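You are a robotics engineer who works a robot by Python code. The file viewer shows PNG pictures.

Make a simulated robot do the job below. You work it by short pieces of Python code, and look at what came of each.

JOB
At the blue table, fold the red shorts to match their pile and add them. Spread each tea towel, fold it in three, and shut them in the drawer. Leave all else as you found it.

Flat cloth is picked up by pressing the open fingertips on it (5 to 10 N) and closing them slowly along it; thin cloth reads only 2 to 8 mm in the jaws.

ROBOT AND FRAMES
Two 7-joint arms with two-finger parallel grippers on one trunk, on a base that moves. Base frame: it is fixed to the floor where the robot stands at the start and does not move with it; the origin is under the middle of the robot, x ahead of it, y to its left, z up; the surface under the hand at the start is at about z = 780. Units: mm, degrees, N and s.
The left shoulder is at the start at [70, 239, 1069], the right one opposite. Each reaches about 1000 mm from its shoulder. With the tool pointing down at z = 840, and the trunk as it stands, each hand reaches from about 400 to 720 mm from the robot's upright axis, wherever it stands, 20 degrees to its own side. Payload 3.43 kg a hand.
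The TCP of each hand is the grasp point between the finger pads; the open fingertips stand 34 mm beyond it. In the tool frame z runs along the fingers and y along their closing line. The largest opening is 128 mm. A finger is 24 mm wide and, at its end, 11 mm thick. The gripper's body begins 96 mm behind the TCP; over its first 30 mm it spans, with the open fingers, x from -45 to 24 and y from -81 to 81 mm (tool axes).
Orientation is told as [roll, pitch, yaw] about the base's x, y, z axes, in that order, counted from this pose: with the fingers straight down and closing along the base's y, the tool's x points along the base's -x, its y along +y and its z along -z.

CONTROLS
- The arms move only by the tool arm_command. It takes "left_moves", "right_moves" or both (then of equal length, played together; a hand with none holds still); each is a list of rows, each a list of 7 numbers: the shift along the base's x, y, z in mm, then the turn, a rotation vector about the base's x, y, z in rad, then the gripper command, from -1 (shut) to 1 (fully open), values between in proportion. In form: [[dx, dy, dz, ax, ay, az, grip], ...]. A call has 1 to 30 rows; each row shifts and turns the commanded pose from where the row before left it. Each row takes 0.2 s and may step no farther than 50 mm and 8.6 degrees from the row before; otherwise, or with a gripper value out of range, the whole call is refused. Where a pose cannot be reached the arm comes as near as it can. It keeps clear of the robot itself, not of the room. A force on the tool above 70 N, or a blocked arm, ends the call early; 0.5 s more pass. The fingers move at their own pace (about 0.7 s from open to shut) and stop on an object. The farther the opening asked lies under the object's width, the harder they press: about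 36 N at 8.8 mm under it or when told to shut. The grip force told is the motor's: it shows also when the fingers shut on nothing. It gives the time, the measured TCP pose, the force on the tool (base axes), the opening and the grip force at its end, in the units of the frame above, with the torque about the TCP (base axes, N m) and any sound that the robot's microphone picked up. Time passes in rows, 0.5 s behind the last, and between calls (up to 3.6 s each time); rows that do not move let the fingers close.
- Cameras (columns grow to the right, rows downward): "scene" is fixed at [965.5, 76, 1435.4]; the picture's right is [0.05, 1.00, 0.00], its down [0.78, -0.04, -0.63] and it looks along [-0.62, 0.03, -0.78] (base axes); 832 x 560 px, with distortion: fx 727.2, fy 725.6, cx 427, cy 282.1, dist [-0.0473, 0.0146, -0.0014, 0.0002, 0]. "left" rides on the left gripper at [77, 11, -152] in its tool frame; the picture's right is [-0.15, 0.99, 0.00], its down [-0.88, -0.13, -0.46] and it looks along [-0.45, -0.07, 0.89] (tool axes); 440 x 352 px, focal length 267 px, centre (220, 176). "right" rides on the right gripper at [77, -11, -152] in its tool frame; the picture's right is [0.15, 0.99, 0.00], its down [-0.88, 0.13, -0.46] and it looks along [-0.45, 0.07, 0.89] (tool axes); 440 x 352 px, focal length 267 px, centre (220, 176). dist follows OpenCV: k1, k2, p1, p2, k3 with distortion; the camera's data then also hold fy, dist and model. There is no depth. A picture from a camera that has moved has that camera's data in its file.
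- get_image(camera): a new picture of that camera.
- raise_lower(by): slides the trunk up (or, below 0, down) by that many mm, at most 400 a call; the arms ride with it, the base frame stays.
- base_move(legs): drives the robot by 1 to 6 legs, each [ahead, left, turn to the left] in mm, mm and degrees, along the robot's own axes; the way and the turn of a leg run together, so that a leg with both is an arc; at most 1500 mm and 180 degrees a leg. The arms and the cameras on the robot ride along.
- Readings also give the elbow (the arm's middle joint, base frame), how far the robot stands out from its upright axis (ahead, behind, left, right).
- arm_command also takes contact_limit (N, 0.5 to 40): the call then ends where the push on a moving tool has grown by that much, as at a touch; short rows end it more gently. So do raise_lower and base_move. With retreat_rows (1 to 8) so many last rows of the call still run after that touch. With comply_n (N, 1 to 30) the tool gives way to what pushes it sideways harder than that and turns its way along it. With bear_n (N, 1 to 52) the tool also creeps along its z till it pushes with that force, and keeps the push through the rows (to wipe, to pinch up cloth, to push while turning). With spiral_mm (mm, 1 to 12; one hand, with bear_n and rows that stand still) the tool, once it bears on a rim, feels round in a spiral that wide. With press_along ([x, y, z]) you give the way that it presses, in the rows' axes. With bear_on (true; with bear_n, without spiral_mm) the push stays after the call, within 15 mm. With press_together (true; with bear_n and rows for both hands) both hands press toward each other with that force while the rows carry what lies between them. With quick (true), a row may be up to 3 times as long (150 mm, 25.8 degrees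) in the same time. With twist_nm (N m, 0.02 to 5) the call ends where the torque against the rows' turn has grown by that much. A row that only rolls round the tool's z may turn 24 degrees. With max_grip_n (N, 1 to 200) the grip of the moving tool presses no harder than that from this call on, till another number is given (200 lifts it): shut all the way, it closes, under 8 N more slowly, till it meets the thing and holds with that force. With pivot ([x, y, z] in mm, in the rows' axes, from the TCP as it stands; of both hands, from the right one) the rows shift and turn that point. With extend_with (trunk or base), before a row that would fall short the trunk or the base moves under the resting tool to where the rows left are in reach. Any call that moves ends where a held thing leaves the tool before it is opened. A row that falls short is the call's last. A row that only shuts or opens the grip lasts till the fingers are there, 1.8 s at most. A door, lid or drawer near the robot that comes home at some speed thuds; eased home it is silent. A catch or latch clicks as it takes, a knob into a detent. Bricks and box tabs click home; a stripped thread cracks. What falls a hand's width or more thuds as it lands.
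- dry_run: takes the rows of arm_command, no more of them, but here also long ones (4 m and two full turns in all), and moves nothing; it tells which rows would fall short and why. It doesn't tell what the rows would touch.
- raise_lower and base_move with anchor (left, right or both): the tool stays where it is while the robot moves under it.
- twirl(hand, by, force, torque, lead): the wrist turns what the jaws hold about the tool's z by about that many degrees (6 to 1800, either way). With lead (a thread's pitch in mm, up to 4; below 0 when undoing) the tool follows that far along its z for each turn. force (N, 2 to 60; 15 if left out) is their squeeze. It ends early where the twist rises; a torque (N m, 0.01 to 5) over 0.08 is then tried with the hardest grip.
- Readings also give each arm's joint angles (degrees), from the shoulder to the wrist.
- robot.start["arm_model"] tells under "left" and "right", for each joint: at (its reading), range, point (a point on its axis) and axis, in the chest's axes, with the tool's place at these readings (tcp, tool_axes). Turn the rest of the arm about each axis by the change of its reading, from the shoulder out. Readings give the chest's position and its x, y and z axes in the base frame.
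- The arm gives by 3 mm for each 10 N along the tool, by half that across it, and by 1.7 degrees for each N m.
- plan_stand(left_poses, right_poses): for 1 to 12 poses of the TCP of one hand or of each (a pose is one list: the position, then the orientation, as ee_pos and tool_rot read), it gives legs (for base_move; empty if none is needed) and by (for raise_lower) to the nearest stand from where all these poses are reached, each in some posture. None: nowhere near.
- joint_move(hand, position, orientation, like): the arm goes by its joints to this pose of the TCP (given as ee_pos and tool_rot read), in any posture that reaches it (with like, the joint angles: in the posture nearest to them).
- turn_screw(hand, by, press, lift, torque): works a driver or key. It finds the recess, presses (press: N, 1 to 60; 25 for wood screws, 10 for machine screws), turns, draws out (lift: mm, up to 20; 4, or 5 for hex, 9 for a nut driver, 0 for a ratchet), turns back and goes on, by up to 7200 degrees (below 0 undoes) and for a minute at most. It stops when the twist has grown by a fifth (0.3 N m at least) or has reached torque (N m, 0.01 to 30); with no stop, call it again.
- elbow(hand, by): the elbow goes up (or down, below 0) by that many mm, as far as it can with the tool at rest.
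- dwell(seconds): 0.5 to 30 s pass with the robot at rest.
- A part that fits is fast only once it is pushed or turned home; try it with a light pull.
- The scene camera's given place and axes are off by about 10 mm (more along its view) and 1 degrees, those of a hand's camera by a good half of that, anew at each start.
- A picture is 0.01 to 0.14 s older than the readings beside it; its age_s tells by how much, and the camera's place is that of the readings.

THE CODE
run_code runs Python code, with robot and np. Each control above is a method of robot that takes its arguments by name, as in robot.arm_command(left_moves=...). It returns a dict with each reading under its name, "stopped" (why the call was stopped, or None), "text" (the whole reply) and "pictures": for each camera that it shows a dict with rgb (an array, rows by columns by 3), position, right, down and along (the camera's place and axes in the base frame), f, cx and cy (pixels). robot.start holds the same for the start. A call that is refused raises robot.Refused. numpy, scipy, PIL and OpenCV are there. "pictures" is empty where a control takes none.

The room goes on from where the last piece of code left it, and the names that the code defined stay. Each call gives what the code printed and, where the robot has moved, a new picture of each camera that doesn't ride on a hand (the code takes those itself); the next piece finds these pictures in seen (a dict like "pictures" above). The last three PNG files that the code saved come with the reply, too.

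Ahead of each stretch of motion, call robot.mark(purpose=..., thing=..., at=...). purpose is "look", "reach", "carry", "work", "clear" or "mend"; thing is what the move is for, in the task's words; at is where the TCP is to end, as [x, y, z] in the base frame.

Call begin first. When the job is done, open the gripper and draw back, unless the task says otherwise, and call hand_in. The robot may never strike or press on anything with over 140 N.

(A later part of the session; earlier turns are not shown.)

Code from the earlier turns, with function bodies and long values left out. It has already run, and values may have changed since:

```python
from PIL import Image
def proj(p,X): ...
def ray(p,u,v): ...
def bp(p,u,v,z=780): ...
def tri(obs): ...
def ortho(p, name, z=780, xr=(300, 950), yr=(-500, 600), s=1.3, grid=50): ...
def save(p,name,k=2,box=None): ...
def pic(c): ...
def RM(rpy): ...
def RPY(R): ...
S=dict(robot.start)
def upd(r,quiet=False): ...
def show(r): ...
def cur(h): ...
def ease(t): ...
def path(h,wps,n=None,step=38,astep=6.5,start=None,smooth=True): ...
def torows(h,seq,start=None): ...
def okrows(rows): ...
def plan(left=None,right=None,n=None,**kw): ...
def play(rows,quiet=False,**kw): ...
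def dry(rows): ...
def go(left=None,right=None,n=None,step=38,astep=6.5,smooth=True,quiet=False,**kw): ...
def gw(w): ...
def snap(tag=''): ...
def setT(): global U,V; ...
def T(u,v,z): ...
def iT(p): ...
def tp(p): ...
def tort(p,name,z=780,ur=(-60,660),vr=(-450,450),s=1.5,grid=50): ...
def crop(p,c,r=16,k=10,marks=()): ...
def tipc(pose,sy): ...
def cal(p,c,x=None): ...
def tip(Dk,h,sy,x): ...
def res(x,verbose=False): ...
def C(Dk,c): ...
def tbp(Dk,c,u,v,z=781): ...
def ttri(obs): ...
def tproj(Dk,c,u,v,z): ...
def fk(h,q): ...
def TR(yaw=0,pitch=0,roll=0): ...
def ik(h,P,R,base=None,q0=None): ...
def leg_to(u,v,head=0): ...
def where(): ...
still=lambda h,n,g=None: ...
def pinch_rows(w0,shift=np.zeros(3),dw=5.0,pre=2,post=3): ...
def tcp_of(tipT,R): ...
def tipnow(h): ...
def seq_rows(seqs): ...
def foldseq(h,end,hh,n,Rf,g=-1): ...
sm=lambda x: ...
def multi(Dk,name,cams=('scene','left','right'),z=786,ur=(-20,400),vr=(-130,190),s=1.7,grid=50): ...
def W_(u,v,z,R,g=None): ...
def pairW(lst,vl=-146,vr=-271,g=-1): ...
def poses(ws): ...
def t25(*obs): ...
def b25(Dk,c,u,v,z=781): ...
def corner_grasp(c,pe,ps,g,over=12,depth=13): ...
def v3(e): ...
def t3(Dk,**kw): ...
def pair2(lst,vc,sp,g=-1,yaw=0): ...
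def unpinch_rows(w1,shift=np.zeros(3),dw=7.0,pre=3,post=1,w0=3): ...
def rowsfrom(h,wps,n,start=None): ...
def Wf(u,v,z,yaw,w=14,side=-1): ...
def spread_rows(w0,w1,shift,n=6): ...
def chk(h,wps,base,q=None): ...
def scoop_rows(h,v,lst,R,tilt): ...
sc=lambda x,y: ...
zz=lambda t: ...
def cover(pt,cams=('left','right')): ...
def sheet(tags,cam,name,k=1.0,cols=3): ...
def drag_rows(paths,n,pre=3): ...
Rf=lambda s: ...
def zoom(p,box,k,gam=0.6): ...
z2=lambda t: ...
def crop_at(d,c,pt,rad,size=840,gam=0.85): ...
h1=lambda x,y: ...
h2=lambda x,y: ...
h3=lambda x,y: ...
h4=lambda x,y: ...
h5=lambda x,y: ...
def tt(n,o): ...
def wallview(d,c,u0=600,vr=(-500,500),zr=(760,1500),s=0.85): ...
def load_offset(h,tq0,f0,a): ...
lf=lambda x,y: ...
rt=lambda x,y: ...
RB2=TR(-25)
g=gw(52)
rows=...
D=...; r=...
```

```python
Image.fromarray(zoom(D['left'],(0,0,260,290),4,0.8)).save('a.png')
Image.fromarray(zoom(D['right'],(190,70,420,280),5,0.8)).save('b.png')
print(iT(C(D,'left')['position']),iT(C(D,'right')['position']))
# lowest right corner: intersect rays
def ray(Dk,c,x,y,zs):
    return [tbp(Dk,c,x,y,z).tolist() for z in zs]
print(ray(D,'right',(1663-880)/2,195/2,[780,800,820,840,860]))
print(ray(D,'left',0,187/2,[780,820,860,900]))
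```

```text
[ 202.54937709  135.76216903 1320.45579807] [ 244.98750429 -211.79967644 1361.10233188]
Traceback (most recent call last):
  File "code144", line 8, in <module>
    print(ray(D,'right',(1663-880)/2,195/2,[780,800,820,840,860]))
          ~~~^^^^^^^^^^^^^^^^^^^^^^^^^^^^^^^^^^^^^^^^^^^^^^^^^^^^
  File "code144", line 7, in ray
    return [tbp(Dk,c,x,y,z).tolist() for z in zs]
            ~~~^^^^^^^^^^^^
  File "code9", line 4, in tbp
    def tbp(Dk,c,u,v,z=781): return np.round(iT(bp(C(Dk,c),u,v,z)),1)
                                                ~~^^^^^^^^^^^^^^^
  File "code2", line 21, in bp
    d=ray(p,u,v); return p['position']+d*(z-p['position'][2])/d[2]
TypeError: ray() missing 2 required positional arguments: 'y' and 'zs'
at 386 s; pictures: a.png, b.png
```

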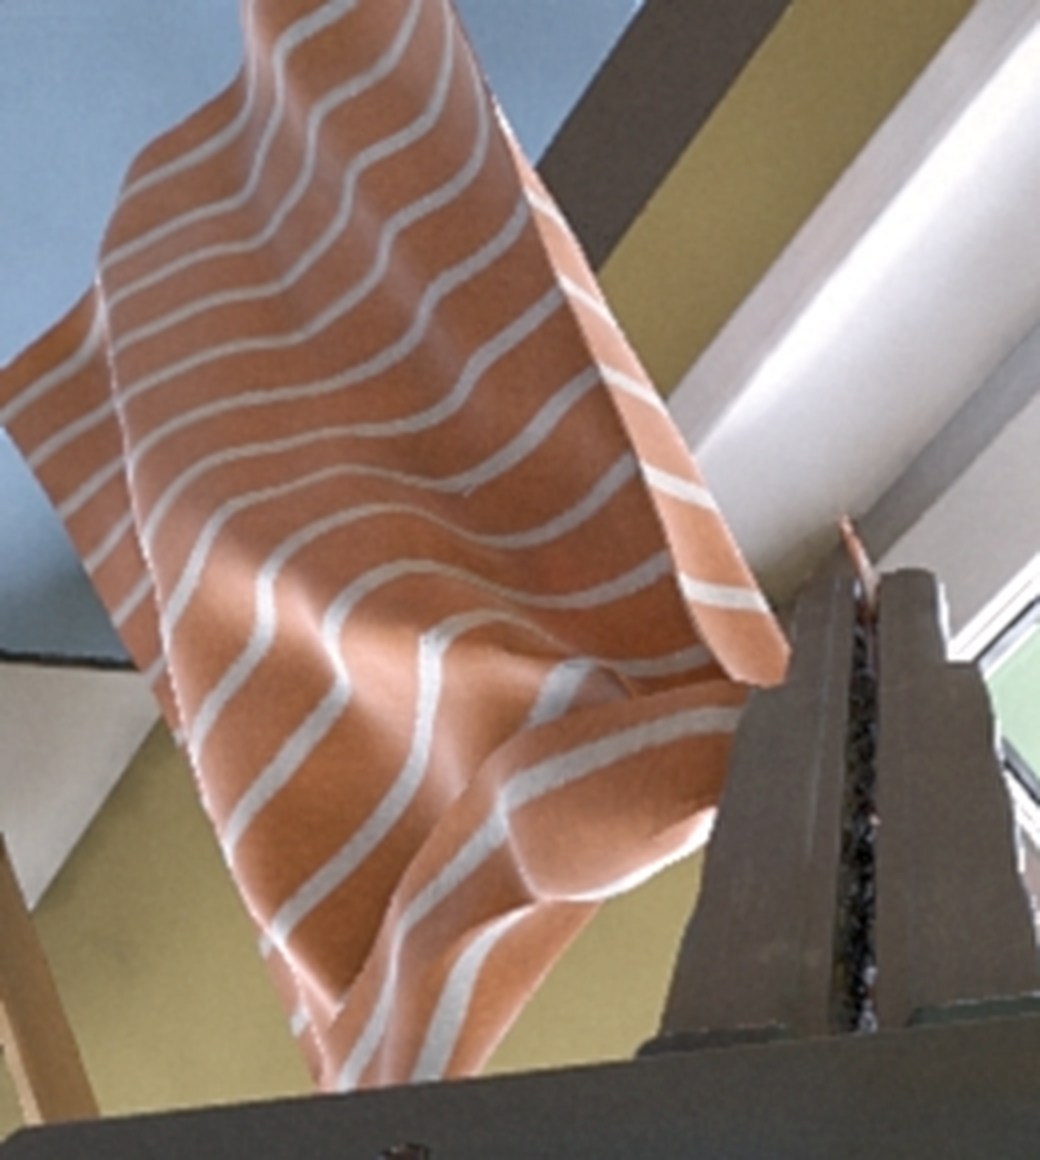

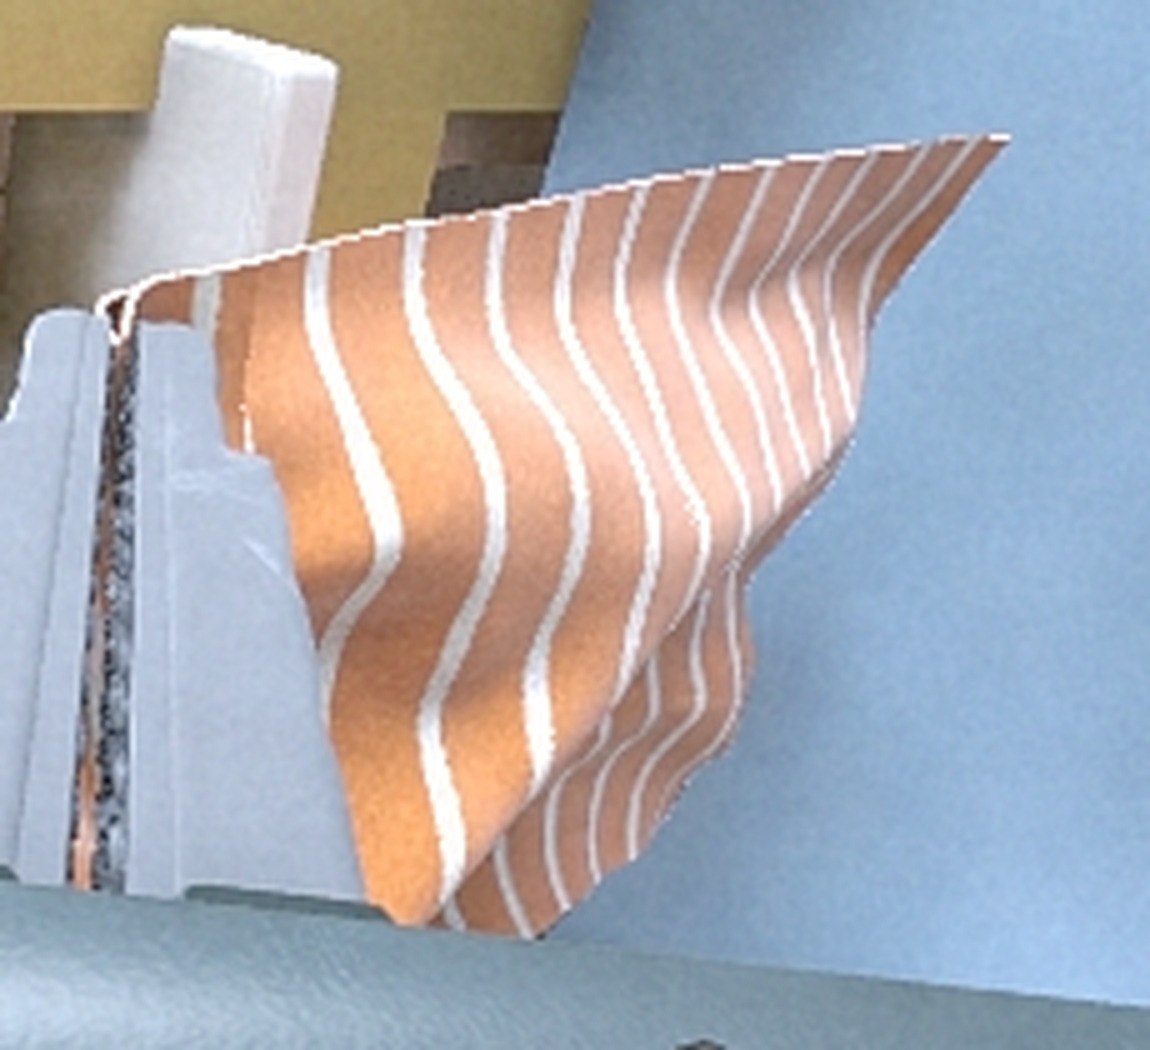

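```python
import linecache,re
src=''.join(linecache.getlines('code2'))
m=re.search(r'^def ray\(.*?(?=^def |\Z)',src,re.S|re.M); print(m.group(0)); exec(m.group(0))
def along(Dk,c,x,y,zs): return [tbp(Dk,c,x,y,z).tolist() for z in zs]
print(along(D,'right',(1663-880)/2,195/2,[780,800,820,840,860]))
tt('low right corner',[(D,'right',(1663-880)/2,195/2),(D,'left',-2,97)])
tt('stripe last right',[(D,'right',190+975/5,70+142/5),(D,'left',4/4,420/4)])
tt('stripe 2nd right',[(D,'right',190+925/5,70+147/5),(D,'left',32/4,465/4)])
tt('stripe 5th right',[(D,'right',190+770/5,70+165/5),(D,'left',114/4,625/4)])
```

```text
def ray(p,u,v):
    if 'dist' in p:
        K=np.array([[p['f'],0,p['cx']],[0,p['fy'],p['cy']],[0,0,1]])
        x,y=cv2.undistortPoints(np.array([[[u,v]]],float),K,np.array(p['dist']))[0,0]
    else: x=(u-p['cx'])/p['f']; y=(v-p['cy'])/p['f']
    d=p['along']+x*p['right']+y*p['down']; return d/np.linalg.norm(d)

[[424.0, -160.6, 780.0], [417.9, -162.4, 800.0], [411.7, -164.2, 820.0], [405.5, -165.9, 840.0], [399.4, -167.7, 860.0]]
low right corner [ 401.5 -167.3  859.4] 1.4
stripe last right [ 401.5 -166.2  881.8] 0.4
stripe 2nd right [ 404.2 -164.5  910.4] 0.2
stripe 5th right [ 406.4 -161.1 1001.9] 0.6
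at 386 s; pictures: none, as the robot has not moved
```

```python
base=(-324,100,1254)
qL=S['left_joint angles']; qR=S['right_joint angles']
def pairpose(cu,cv,zl,zr,sp,ang,tilt,lead=0,yl=-40,yr=90):
    """ang: direction (deg from +u, CCW) in which the cloth trails; lead: how far the left hand is ahead of the right"""
    d=np.array([np.cos(np.radians(ang)),np.sin(np.radians(ang))]); n=np.array([-d[1],d[0]]); c=np.array([cu,cv])
    a=c+n*sp/2-d*lead/2; b=c-n*sp/2+d*lead/2
    return (W_(a[0],a[1],zl,TR(yl+ang,tilt*d[0],tilt*d[1]),-1),W_(b[0],b[1],zr,TR(yr+ang,tilt*d[0],tilt*d[1]),-1))
PP=[pairpose(370,168,1238,1240,216,0,50),pairpose(300,260,1240,1225,235,45,48),pairpose(172,350,1235,1200,250,90,45),pairpose(172,250,1170,1140,250,90,45),pairpose(172,100,1000,985,252,90,38,15),pairpose(172,-55,800,800,252,90,12,25)]
chk('left',[p[0] for p in PP],base,qL); chk('right',[p[1] for p in PP],base,qR)
```

```text
left [ 370.  276. 1238.] 0.0 [113, 41, -93, 119, 62, -82, 40] [59, 597, 1387] wrist rel [487. 176. 158.]
left [ 217.  343. 1240.] 0.0 [127, 31, -102, 129, 86, -112, 93] [52, 534, 1479] wrist rel [399. 101. 167.]
left [  47.  350. 1235.] 0.0 [140, 21, -114, 130, 127, -108, 139] [14, 467, 1562] wrist rel [371.  59. 172.]
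left [  47.  250. 1170.] 0.0 [133, 5, -113, 124, 129, -100, 148] [65, 347, 1538] wrist rel [371. -41. 107.]
left [  46.   93. 1000.] 0.0 [116, -17, -118, 107, 121, -87, 156] [111, 189, 1416] wrist rel [ 370. -174.  -41.]
left [ 46. -67. 800.] 0.0 [87, -20, -118, 91, 91, -74, 161] [133, 165, 1217] wrist rel [ 370. -224. -190.]
right [ 370.   60. 1240.] 0.0 [98, 21, -74, 111, 53, -101, -9] [147, -265, 1323] wrist rel [487. -40. 160.]
right [ 383.  177. 1225.] 0.0 [90, 20, -66, 99, 68, -73, -57] [154, -262, 1269] wrist rel [565. -65. 152.]
right [ 297.  350. 1200.] 0.0 [85, 0, -59, 76, 90, -76, -107] [170, -113, 1235] wrist rel [621.  59. 137.]
right [ 297.  250. 1140.] 0.0 [77, 13, -58, 89, 91, -76, -109] [159, -210, 1179] wrist rel [621. -41.  77.]
right [298. 107. 985.] 0.0 [65, 29, -61, 96, 89, -75, -121] [103, -320, 1107] wrist rel [ 622. -159.  -56.]
right [298. -42. 800.] 0.0 [61, 34, -74, 90, 74, -79, -127] [74, -352, 1082] wrist rel [ 622. -199. -190.]
at 386 s; pictures: none, as the robot has not moved
```

```python
robot.mark(purpose='carry',thing='orange tea towel',at=list(map(float,PP[-1][0][0])))
r=robot.base_move(legs=[leg_to(-324,100,0)]); upd(r,quiet=True); where(); print(r['stopped'],tipnow('left'),tipnow('right'))
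PQ=[pairpose(305,255,1240,1228,235,42,48,yl=-62),pairpose(172,348,1238,1204,250,90,45,yl=-85)]
rows=plan(left=[p[0] for p in PQ],right=[p[1] for p in PQ],n=22)
r=dry(rows)
if 'every row' in r['text']:
    r=play(rows); print(tipnow('left'),tipnow('right')); where()
    D=snap('o_hang2')
    Image.fromarray(np.hstack([zoom(D['left'],(0,0,440,352),2,0.85),zoom(D['right'],(0,0,440,352),2,0.85)])).save('b.png')
```

```text
base [-324.3  100.6] -0.2 chest z 1252.8 ('left', array([ 344.1,  280.2, 1259.7]), 'el', array([  61.,  601., 1389.])) ('right', array([ 346.3,   63.9, 1262. ]), 'el', array([ 153., -263., 1324.]))
None [ 369.95889933  280.39535312 1237.67959119] [ 372.33484862   64.16608161 1240.19101148]
22 rows: every row is in reach
t 393.4 stopped: None
left [ 547.3  343.7 1262.4] [44.9 -3.6 -8.3] F [ 3.3 -1.1 -0.5] w 2.7 gf 35.7 q [ 146.   19. -117.  130.  129. -104.   91.] el [522.0, 481.0, 1586.0]
right [ 791.   293.  1228.4] [-44.9   0.  168.1] F [-0.5  0.2 -0.8] w 2.3 gf 35.5 q [  89.    3.  -65.   79.   95.  -71. -105.] el [582.0, -129.0, 1261.0]
  > left joints allow a turn about the tool's z of: [270.0, -110.0]
  > right joints allow a turn about the tool's z of: [310.0, -60.0]
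[  47.35888459  349.16009566 1238.36396891] [ 296.27434786  348.88517609 1204.31644552]
base [-324.3  100.5] -0.2 chest z 1253.1 ('left', array([  47.3,  325.1, 1262.4]), 'el', array([  -5.,  454., 1586.])) ('right', array([ 296.2,  324.9, 1228.4]), 'el', array([ 177., -131., 1261.]))
at 394 s; pictures: scene, b.png
```

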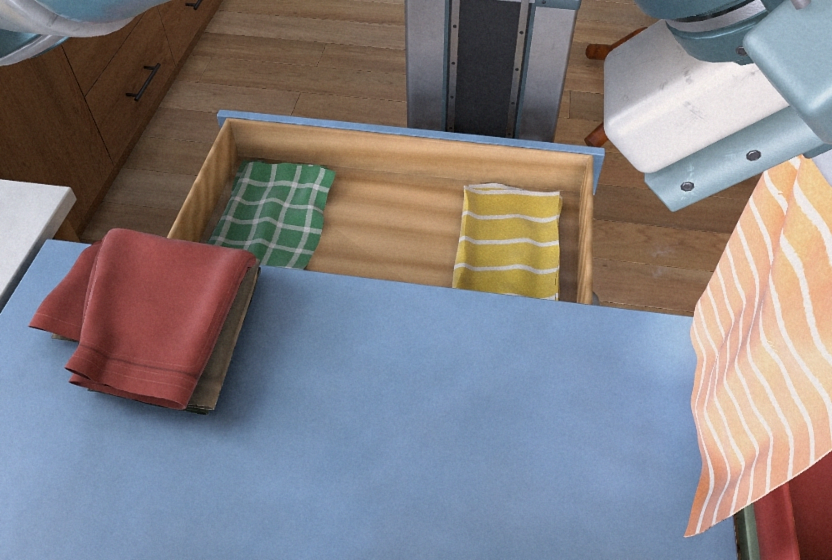

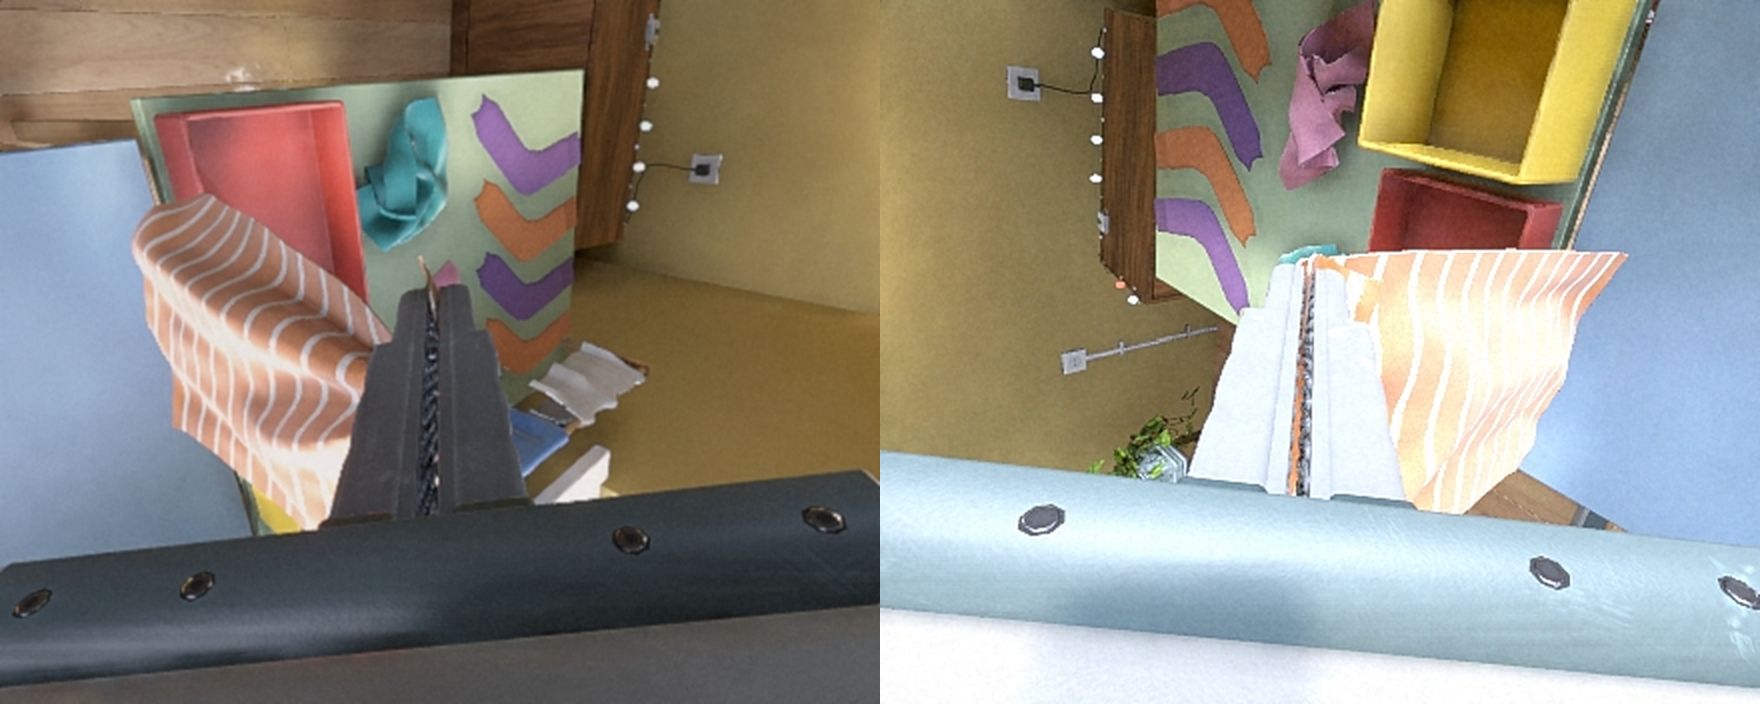

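```python
tt('far corner',[(D,'scene',685,537),(D,'right',(1627-880)/2,254/2),(D,'left',174/2,428/2)])
Image.fromarray(np.hstack([zoom(D['left'],(50,80,210,270),5,1.0),zoom(D['scene'],(660,150,832,560),950/410,1.3)[:950]])).save('a.png')
Image.fromarray(zoom(D['right'],(200,110,390,270),6,2.2)).save('b.png')
for px in [(205,193),(160,205),(133,248),(147,320),(170,350)]: print(px,along(D,'left',px[0]/2,px[1]/2,[800,820,860]))
for px in [(692,335),(697,380),(691,410),(700,465)]: print(px,along(D,'scene',px[0],px[1],[800,820,860]))
```

```text
far corner [276.4 337.9 832.3] 1.6
Traceback (most recent call last):
  File "code148", line 3, in <module>
    Image.fromarray(np.hstack([zoom(D['left'],(50,80,210,270),5,1.0),zoom(D['scene'],(660,150,832,560),950/410,1.3)[:950]])).save('a.png')
                    ~~~~~~~~~^^^^^^^^^^^^^^^^^^^^^^^^^^^^^^^^^^^^^^^^^^^^^^^^^^^^^^^^^^^^^^^^^^^^^^^^^^^^^^^^^^^^^^^^^^^^^^
ValueError: all the input array dimensions except for the concatenation axis must match exactly, but along dimension 0, the array at index 0 has size 950 and the array at index 1 has size 949
at 394 s; pictures: none, as the robot has not moved
```

```python
Image.fromarray(zoom(D['left'],(50,80,210,270),5,1.0)).save('a.png')
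Image.fromarray(zoom(D['right'],(200,110,390,270),6,2.2)).save('b.png')
Image.fromarray(zoom(D['scene'],(640,130,832,560),2.6,1.6)).save('c.png')
for px in [(205,193),(160,205),(133,248),(147,320),(170,350)]: print(px,along(D,'left',px[0]/2,px[1]/2,[800,820,860]))
for px in [(692,335),(697,380),(691,410),(700,465)]: print(px,along(D,'scene',px[0],px[1],[800,820,860]))
```

```text
(205, 193) [[55.2, 443.4, 800.0], [52.1, 435.7, 820.0], [46.0, 420.1, 860.0]]
(160, 205) [[58.7, 397.1, 800.0], [55.5, 391.0, 820.0], [49.2, 378.6, 860.0]]
(133, 248) [[93.2, 361.6, 800.0], [88.8, 356.6, 820.0], [80.1, 346.8, 860.0]]
(147, 320) [[166.3, 352.9, 800.0], [159.4, 348.2, 820.0], [145.6, 339.0, 860.0]]
(170, 350) [[205.5, 364.9, 800.0], [197.3, 359.8, 820.0], [180.7, 349.7, 860.0]]
(692, 335) [[42.0, 368.8, 800.0], [56.7, 362.0, 820.0], [86.1, 348.2, 860.0]]
(697, 380) [[98.3, 369.8, 800.0], [111.2, 362.9, 820.0], [137.1, 349.2, 860.0]]
(691, 410) [[134.5, 361.2, 800.0], [146.3, 354.6, 820.0], [169.9, 341.3, 860.0]]
(700, 465) [[193.2, 365.6, 800.0], [203.2, 358.8, 820.0], [223.1, 345.3, 860.0]]
at 394 s; pictures: a.png, b.png, c.png
```

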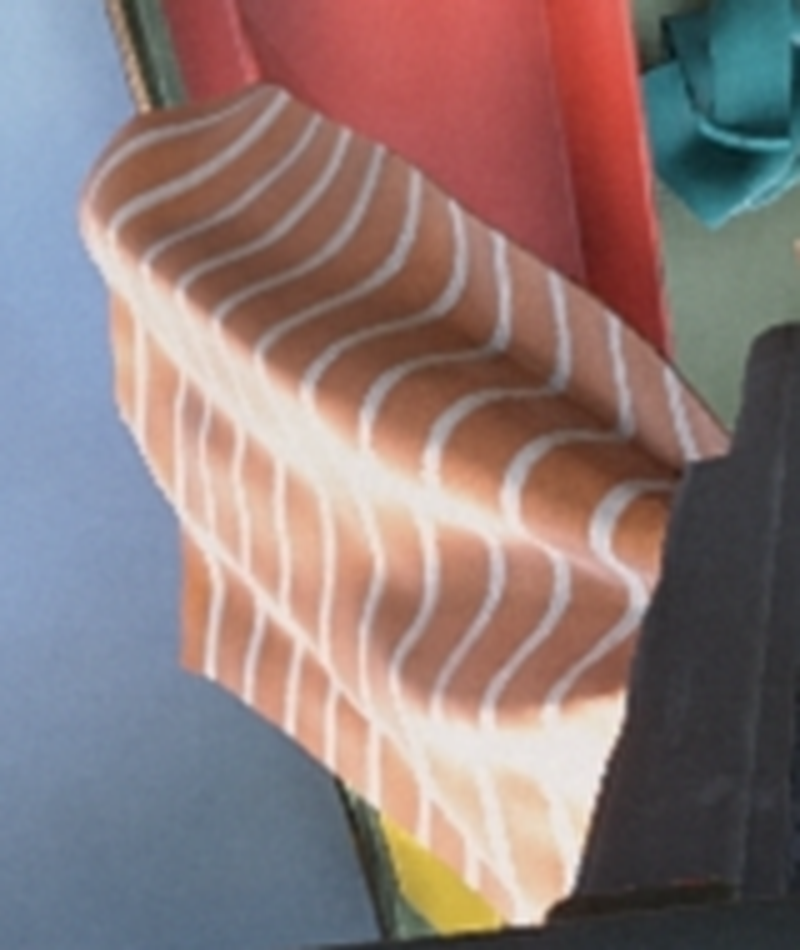

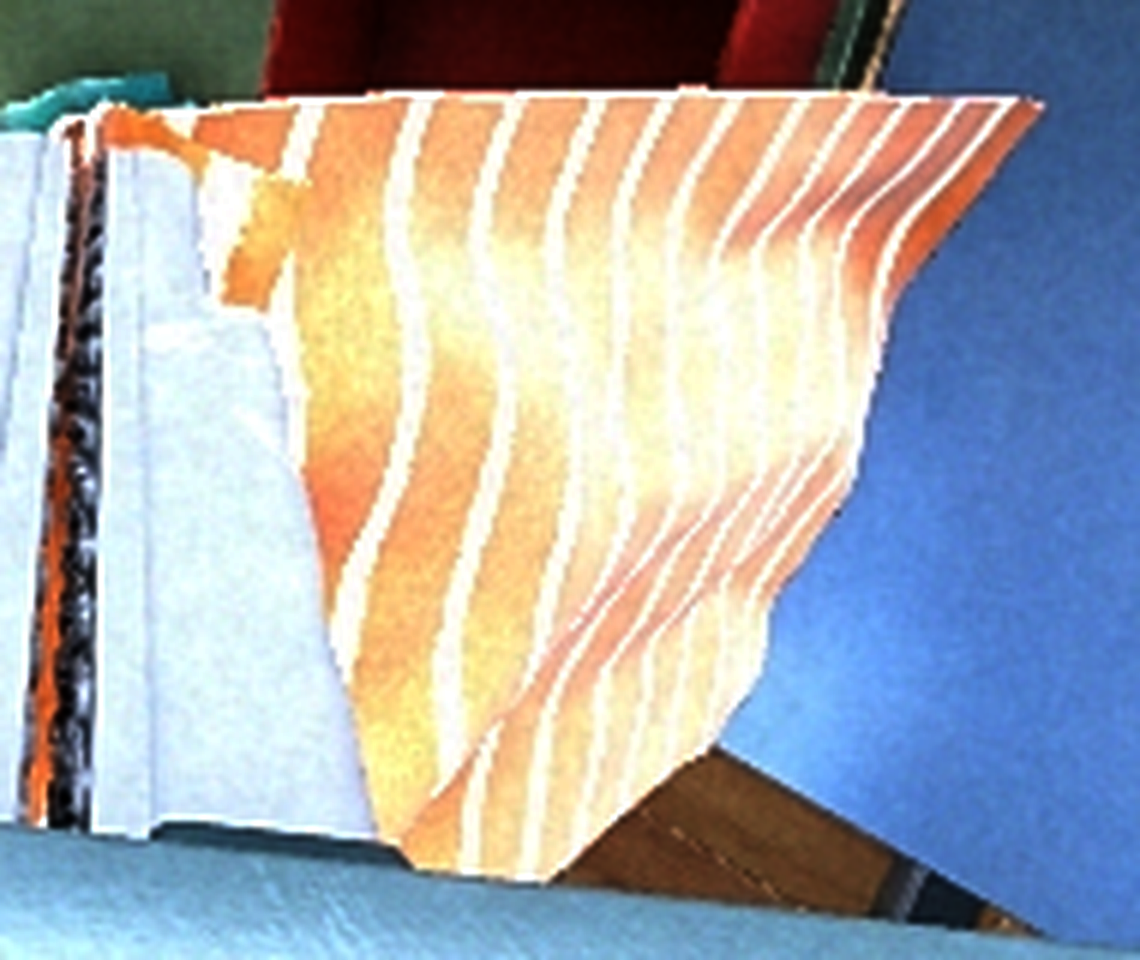

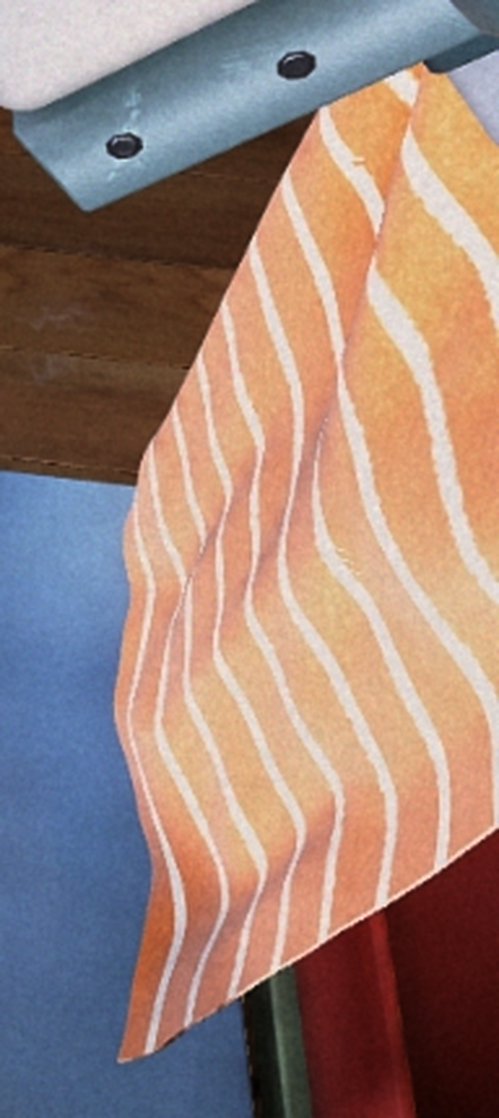

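```python
robot.mark(purpose='work',thing='orange tea towel',at=list(map(float,W_(299,-37,792,TR(180,0,10))[0])))
prof=[(-25,0,45,34,0),(0,8,45,34,0),(10,40,45,34,0),(25,72,45,34,0),(50,109,44,33,1),(100,180,42,30,4),(200,287,35,22,12),(300,360,22,10,22),(356,386,12,2,28)]
wl=[];wr=[]
for d,x,t,dz,dx in prof:
    k=np.clip(d/300,0,1)
    wr.append(W_(296.5+2.5*k,349-x,1152-d,TR(180,0,t),-1)); wl.append(W_(47-2*k,349-x-dx,1152-d+dz,TR(5,0,t),-1))
rows=plan(left=wl,right=wr,n=26)
r=dry(rows)
if 'every row' in r['text']:
    r=play(rows); print(tipnow('left'),tipnow('right')); where()
    D=snap('o_lay')
    Image.fromarray(np.hstack([zoom(D['left'],(0,0,440,352),2,0.85),zoom(D['right'],(0,0,440,352),2,0.85)])).save('b.png')
    tort(C(D,'scene'),'a.png',z=782,ur=(-20,400),vr=(-150,450),s=2.4)
```

```text
26 rows: every row is in reach
t 400.1 stopped: None
left [464.2 -45.6 831.2] [12.2 -1.1 -6.4] F [ 1.7  0.3 -0.1] w 2.6 gf 35.7 q [  81.  -18. -112.   93.   85.  -82.  118.] el [609.0, 184.0, 1179.0]
right [718.6 -70.7 828.5] [-12.4   0.  168.5] F [0.  0.7 0.3] w 2.3 gf 36.5 q [  66.   35.  -82.   92.   77.  -74. -125.] el [447.0, -333.0, 1107.0]
  > left joints allow a turn about the tool's z of: [290.0, -50.0]
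  > right joints allow a turn about the tool's z of: [310.0, -40.0]
[ 44.81589513 -65.73678819 797.97398387] [299.02309608 -38.63849086 795.29314254]
base [-324.3  100.5] -0.2 chest z 1252.7 ('left', array([ 44.8, -73. , 831.2]), 'el', array([ 140.,  181., 1179.])) ('right', array([299. , -45.9, 828.5]), 'el', array([  86., -358., 1107.]))
at 400 s; pictures: scene, b.png, a.png
```

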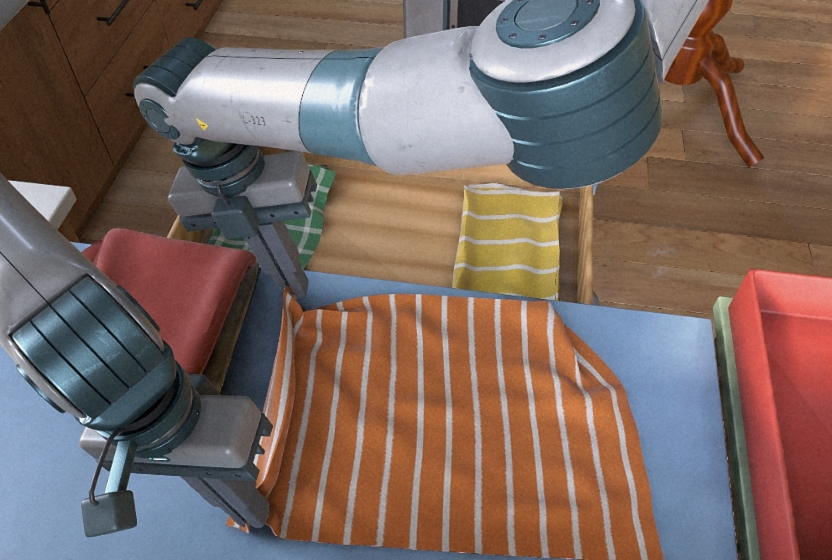

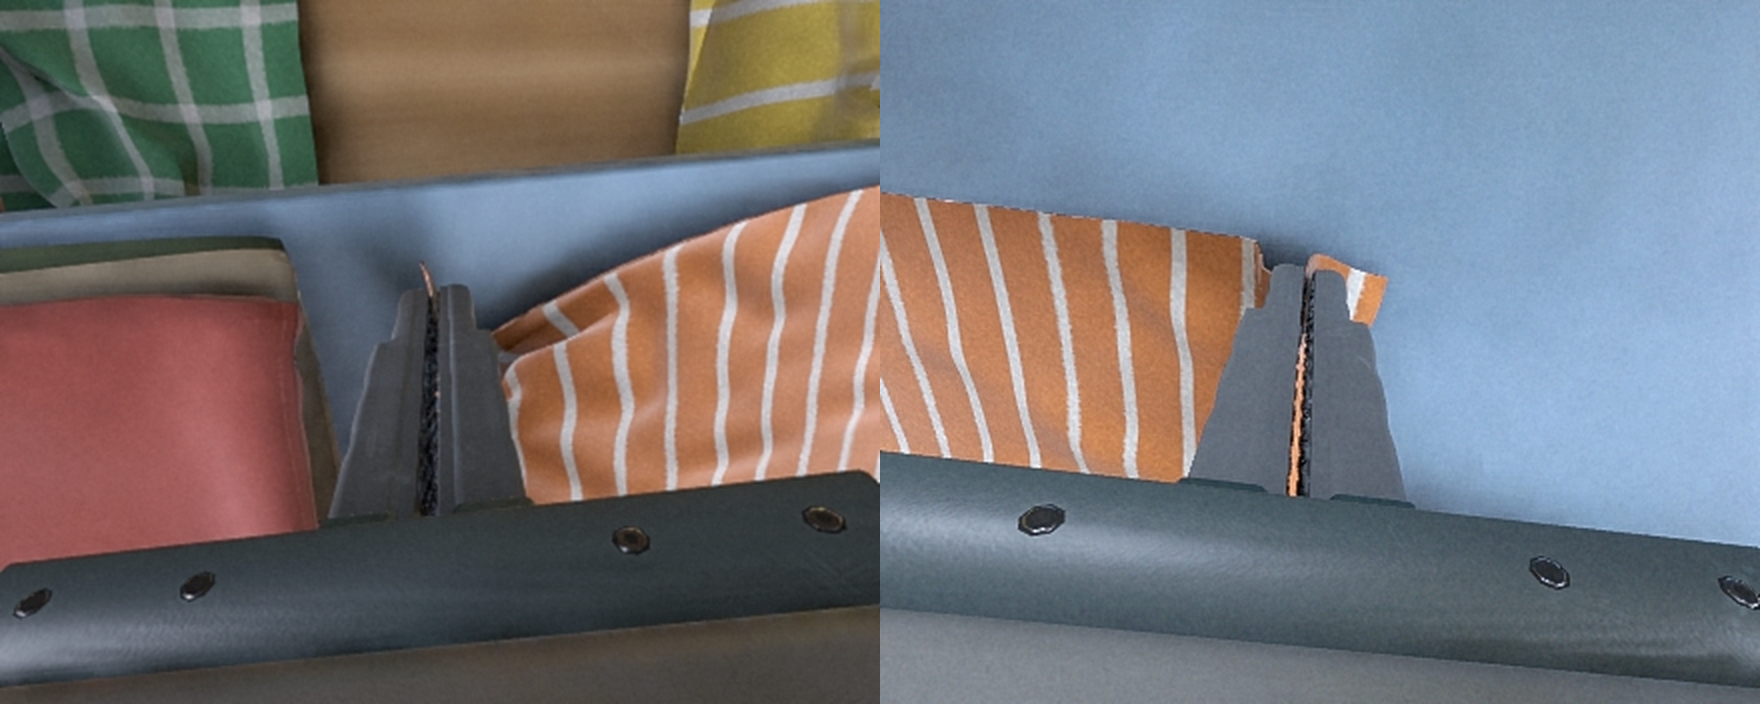

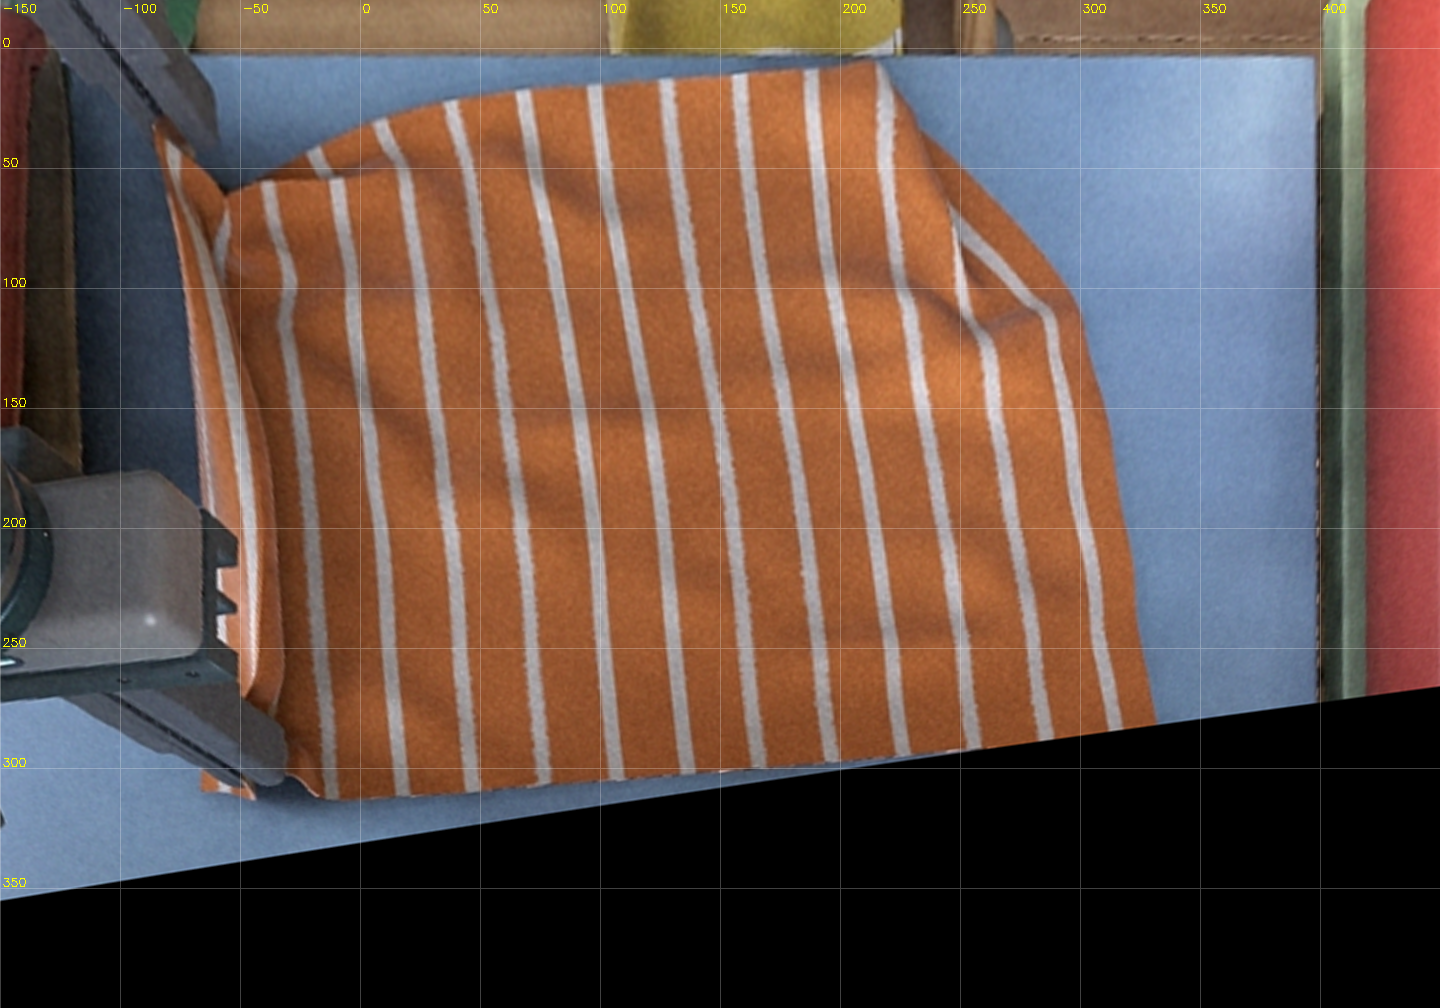

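```python
import inspect
where()
D=snap('r0')
```

```text
base [-324.3  100.5] -0.2 chest z 1252.7 ('left', array([ 44.8, -73. , 831.2]), 'el', array([ 140.,  181., 1179.])) ('right', array([299. , -45.9, 828.5]), 'el', array([  86., -358., 1107.]))
at 400 s; pictures: none, as the robot has not moved
```

```python
Image.fromarray(zoom(D['scene'],(0,0,832,560),1.7,0.8)).save('a.png')
Image.fromarray(np.hstack([zoom(D['left'],(0,0,440,352),2,0.7),zoom(D['right'],(0,0,440,352),2,0.7)])).save('b.png')
tort(C(D,'scene'),'c.png',z=782,ur=(-60,420),vr=(-200,450),s=2)
print(S['left_gripper_width'],S['right_gripper_width'],tipnow('left'),tipnow('right'),S.get('left_joint_angles'),list(S.keys()))
```

```text
2.6 2.3 [ 44.81589513 -65.73678819 797.97398387] [299.02309608 -38.63849086 795.29314254] None ['stopped', 'text', 'clock', 'left_ee_pos', 'left_tool_rot', 'left_force', 'left_moment', 'left_gripper_width', 'left_gripper_force', 'left_joint angles', 'left_elbow', 'right_ee_pos', 'right_tool_rot', 'right_force', 'right_moment', 'right_gripper_width', 'right_gripper_force', 'right_joint angles', 'right_elbow', 'trunk travel left (down, up)', 'robot x, y, heading', 'stands out', 'chest position', 'chest axes', 'pictures', 'arm_model', "left joints allow a turn about the tool's z of", "right joints allow a turn about the tool's z of", 'left_mean force', 'right_mean force', 'left hand out of reach, approached as far as the arm can', 'stopped in leg 1']
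at 400 s; pictures: a.png, b.png, c.png
```

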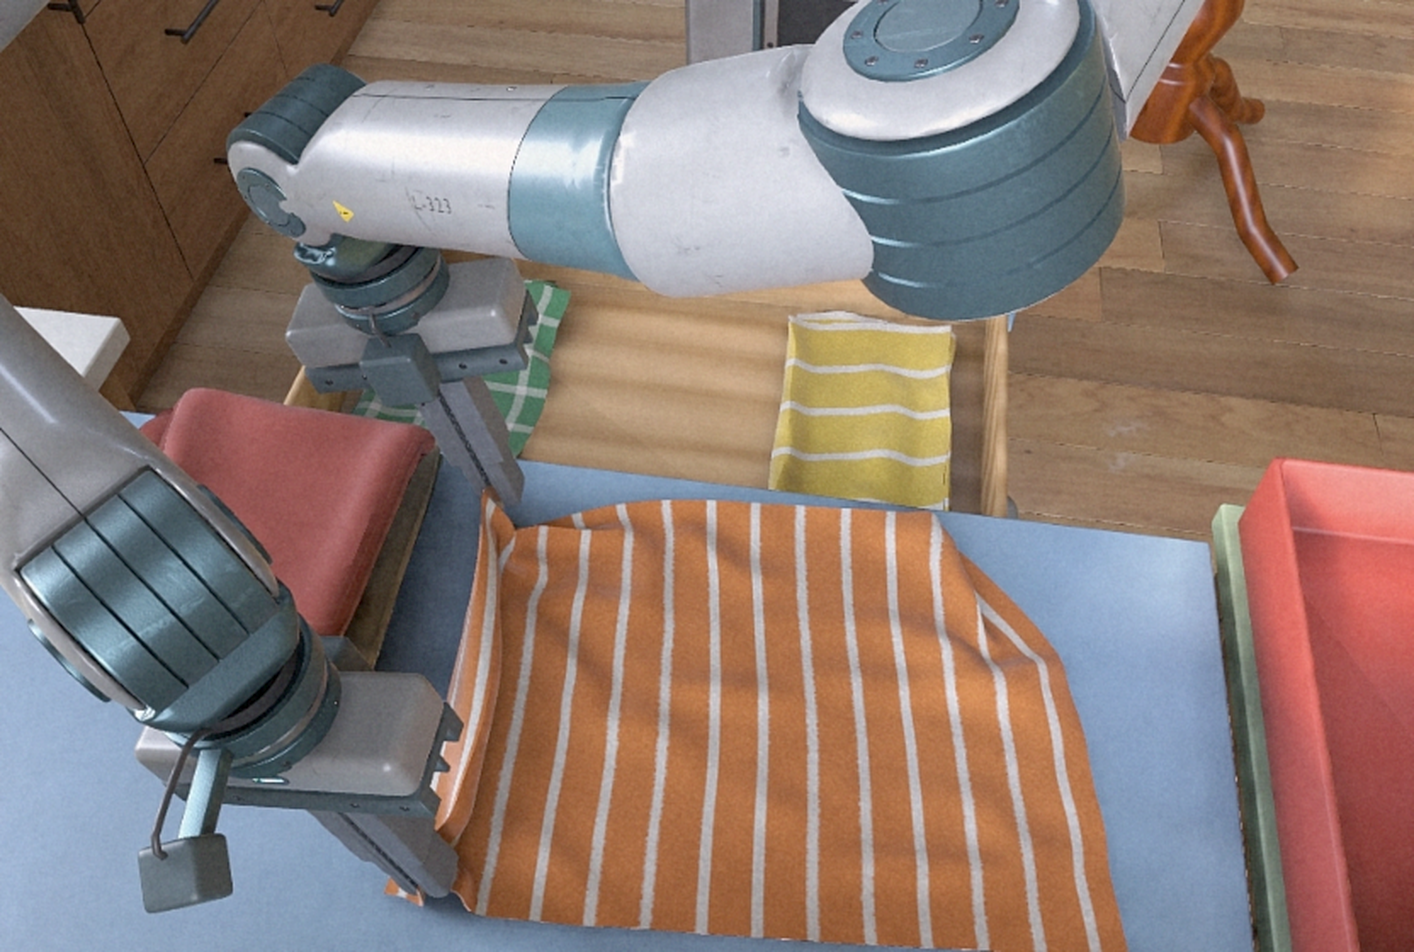

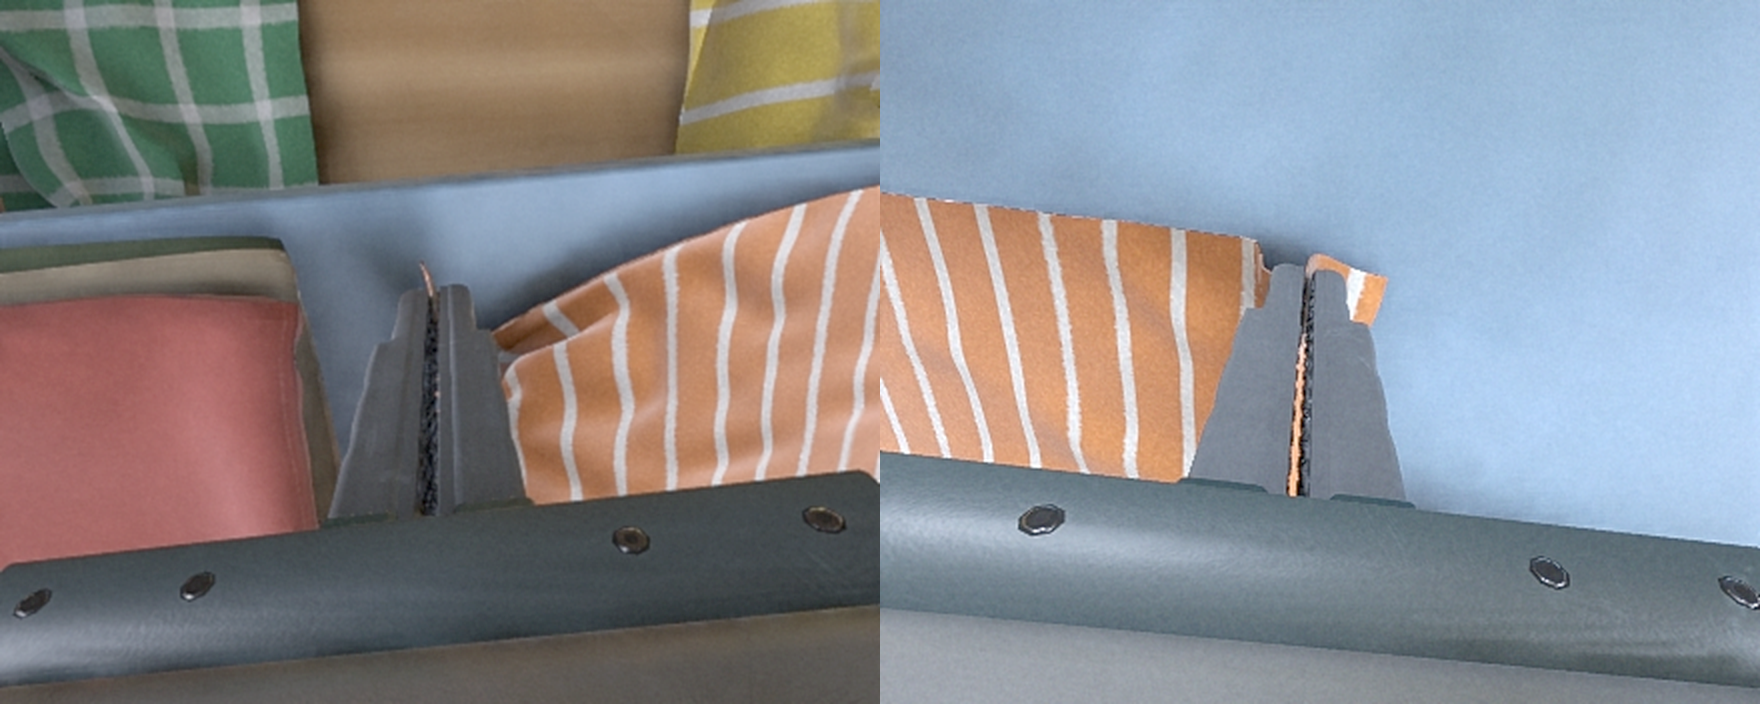

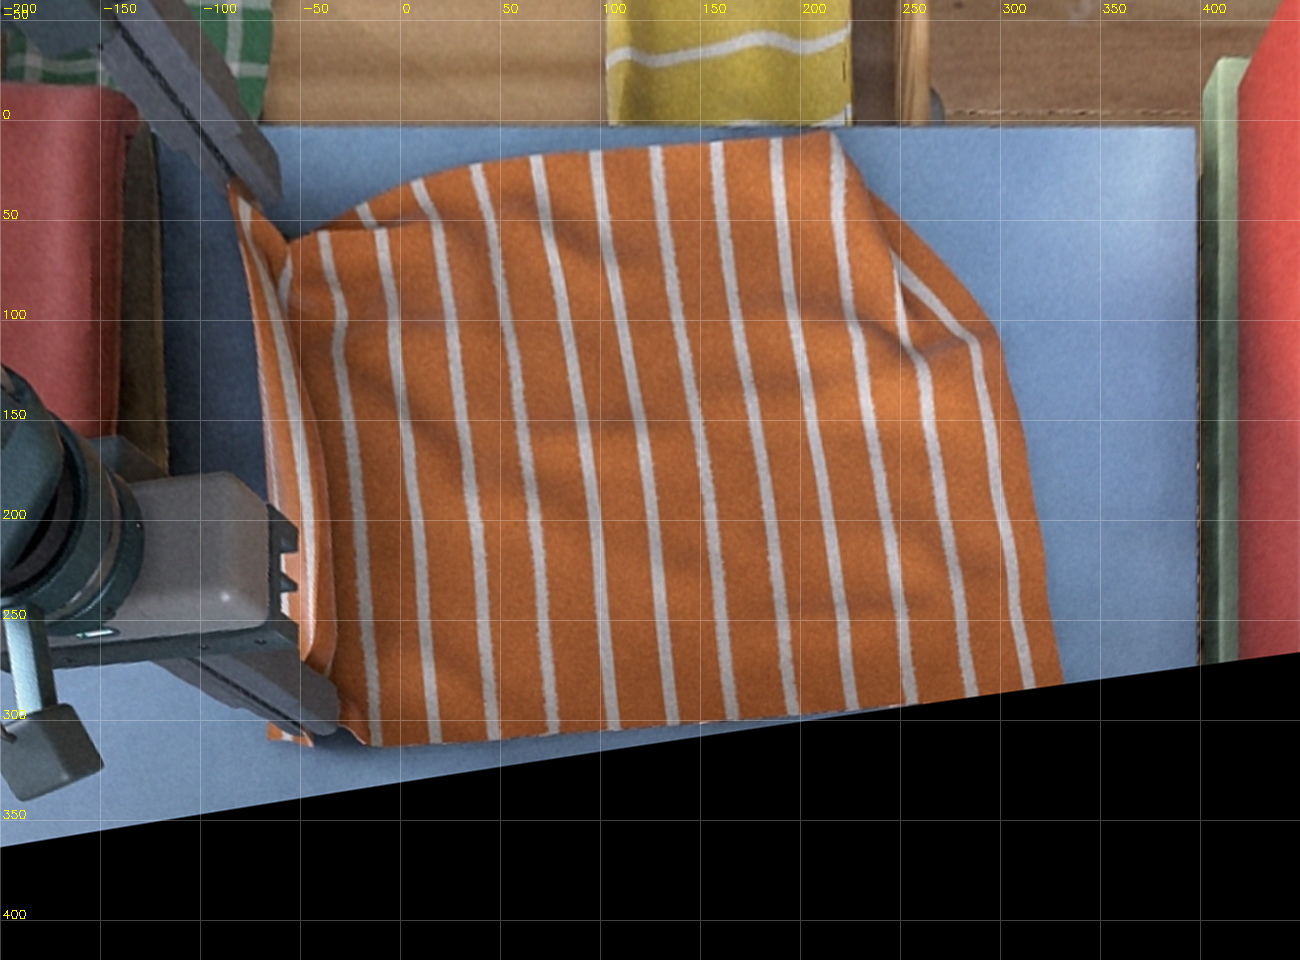

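```python
ims=[pic('scene')['rgb'].astype(float) for i in range(6)]
p=dict(D['scene']); p['rgb']=np.clip(np.mean(ims,0),0,255).astype(np.uint8)
Image.fromarray(zoom(p,(500,280,680,440),7,0.8)).save('a.png')
Image.fromarray(zoom(p,(220,270,400,550),4.5,0.8)).save('b.png')
tort(C(D,'right'),'c.png',z=790,ur=(220,400),vr=(-130,100),s=4,grid=20)
print(S['right_joint angles'],S['left_joint angles'])
```

```text
[66.0, 35.0, -82.4, 92.2, 77.0, -74.0, -124.7] [81.1, -17.8, -112.4, 92.8, 84.8, -82.2, 118.3]
at 400 s; pictures: a.png, b.png, c.png
```

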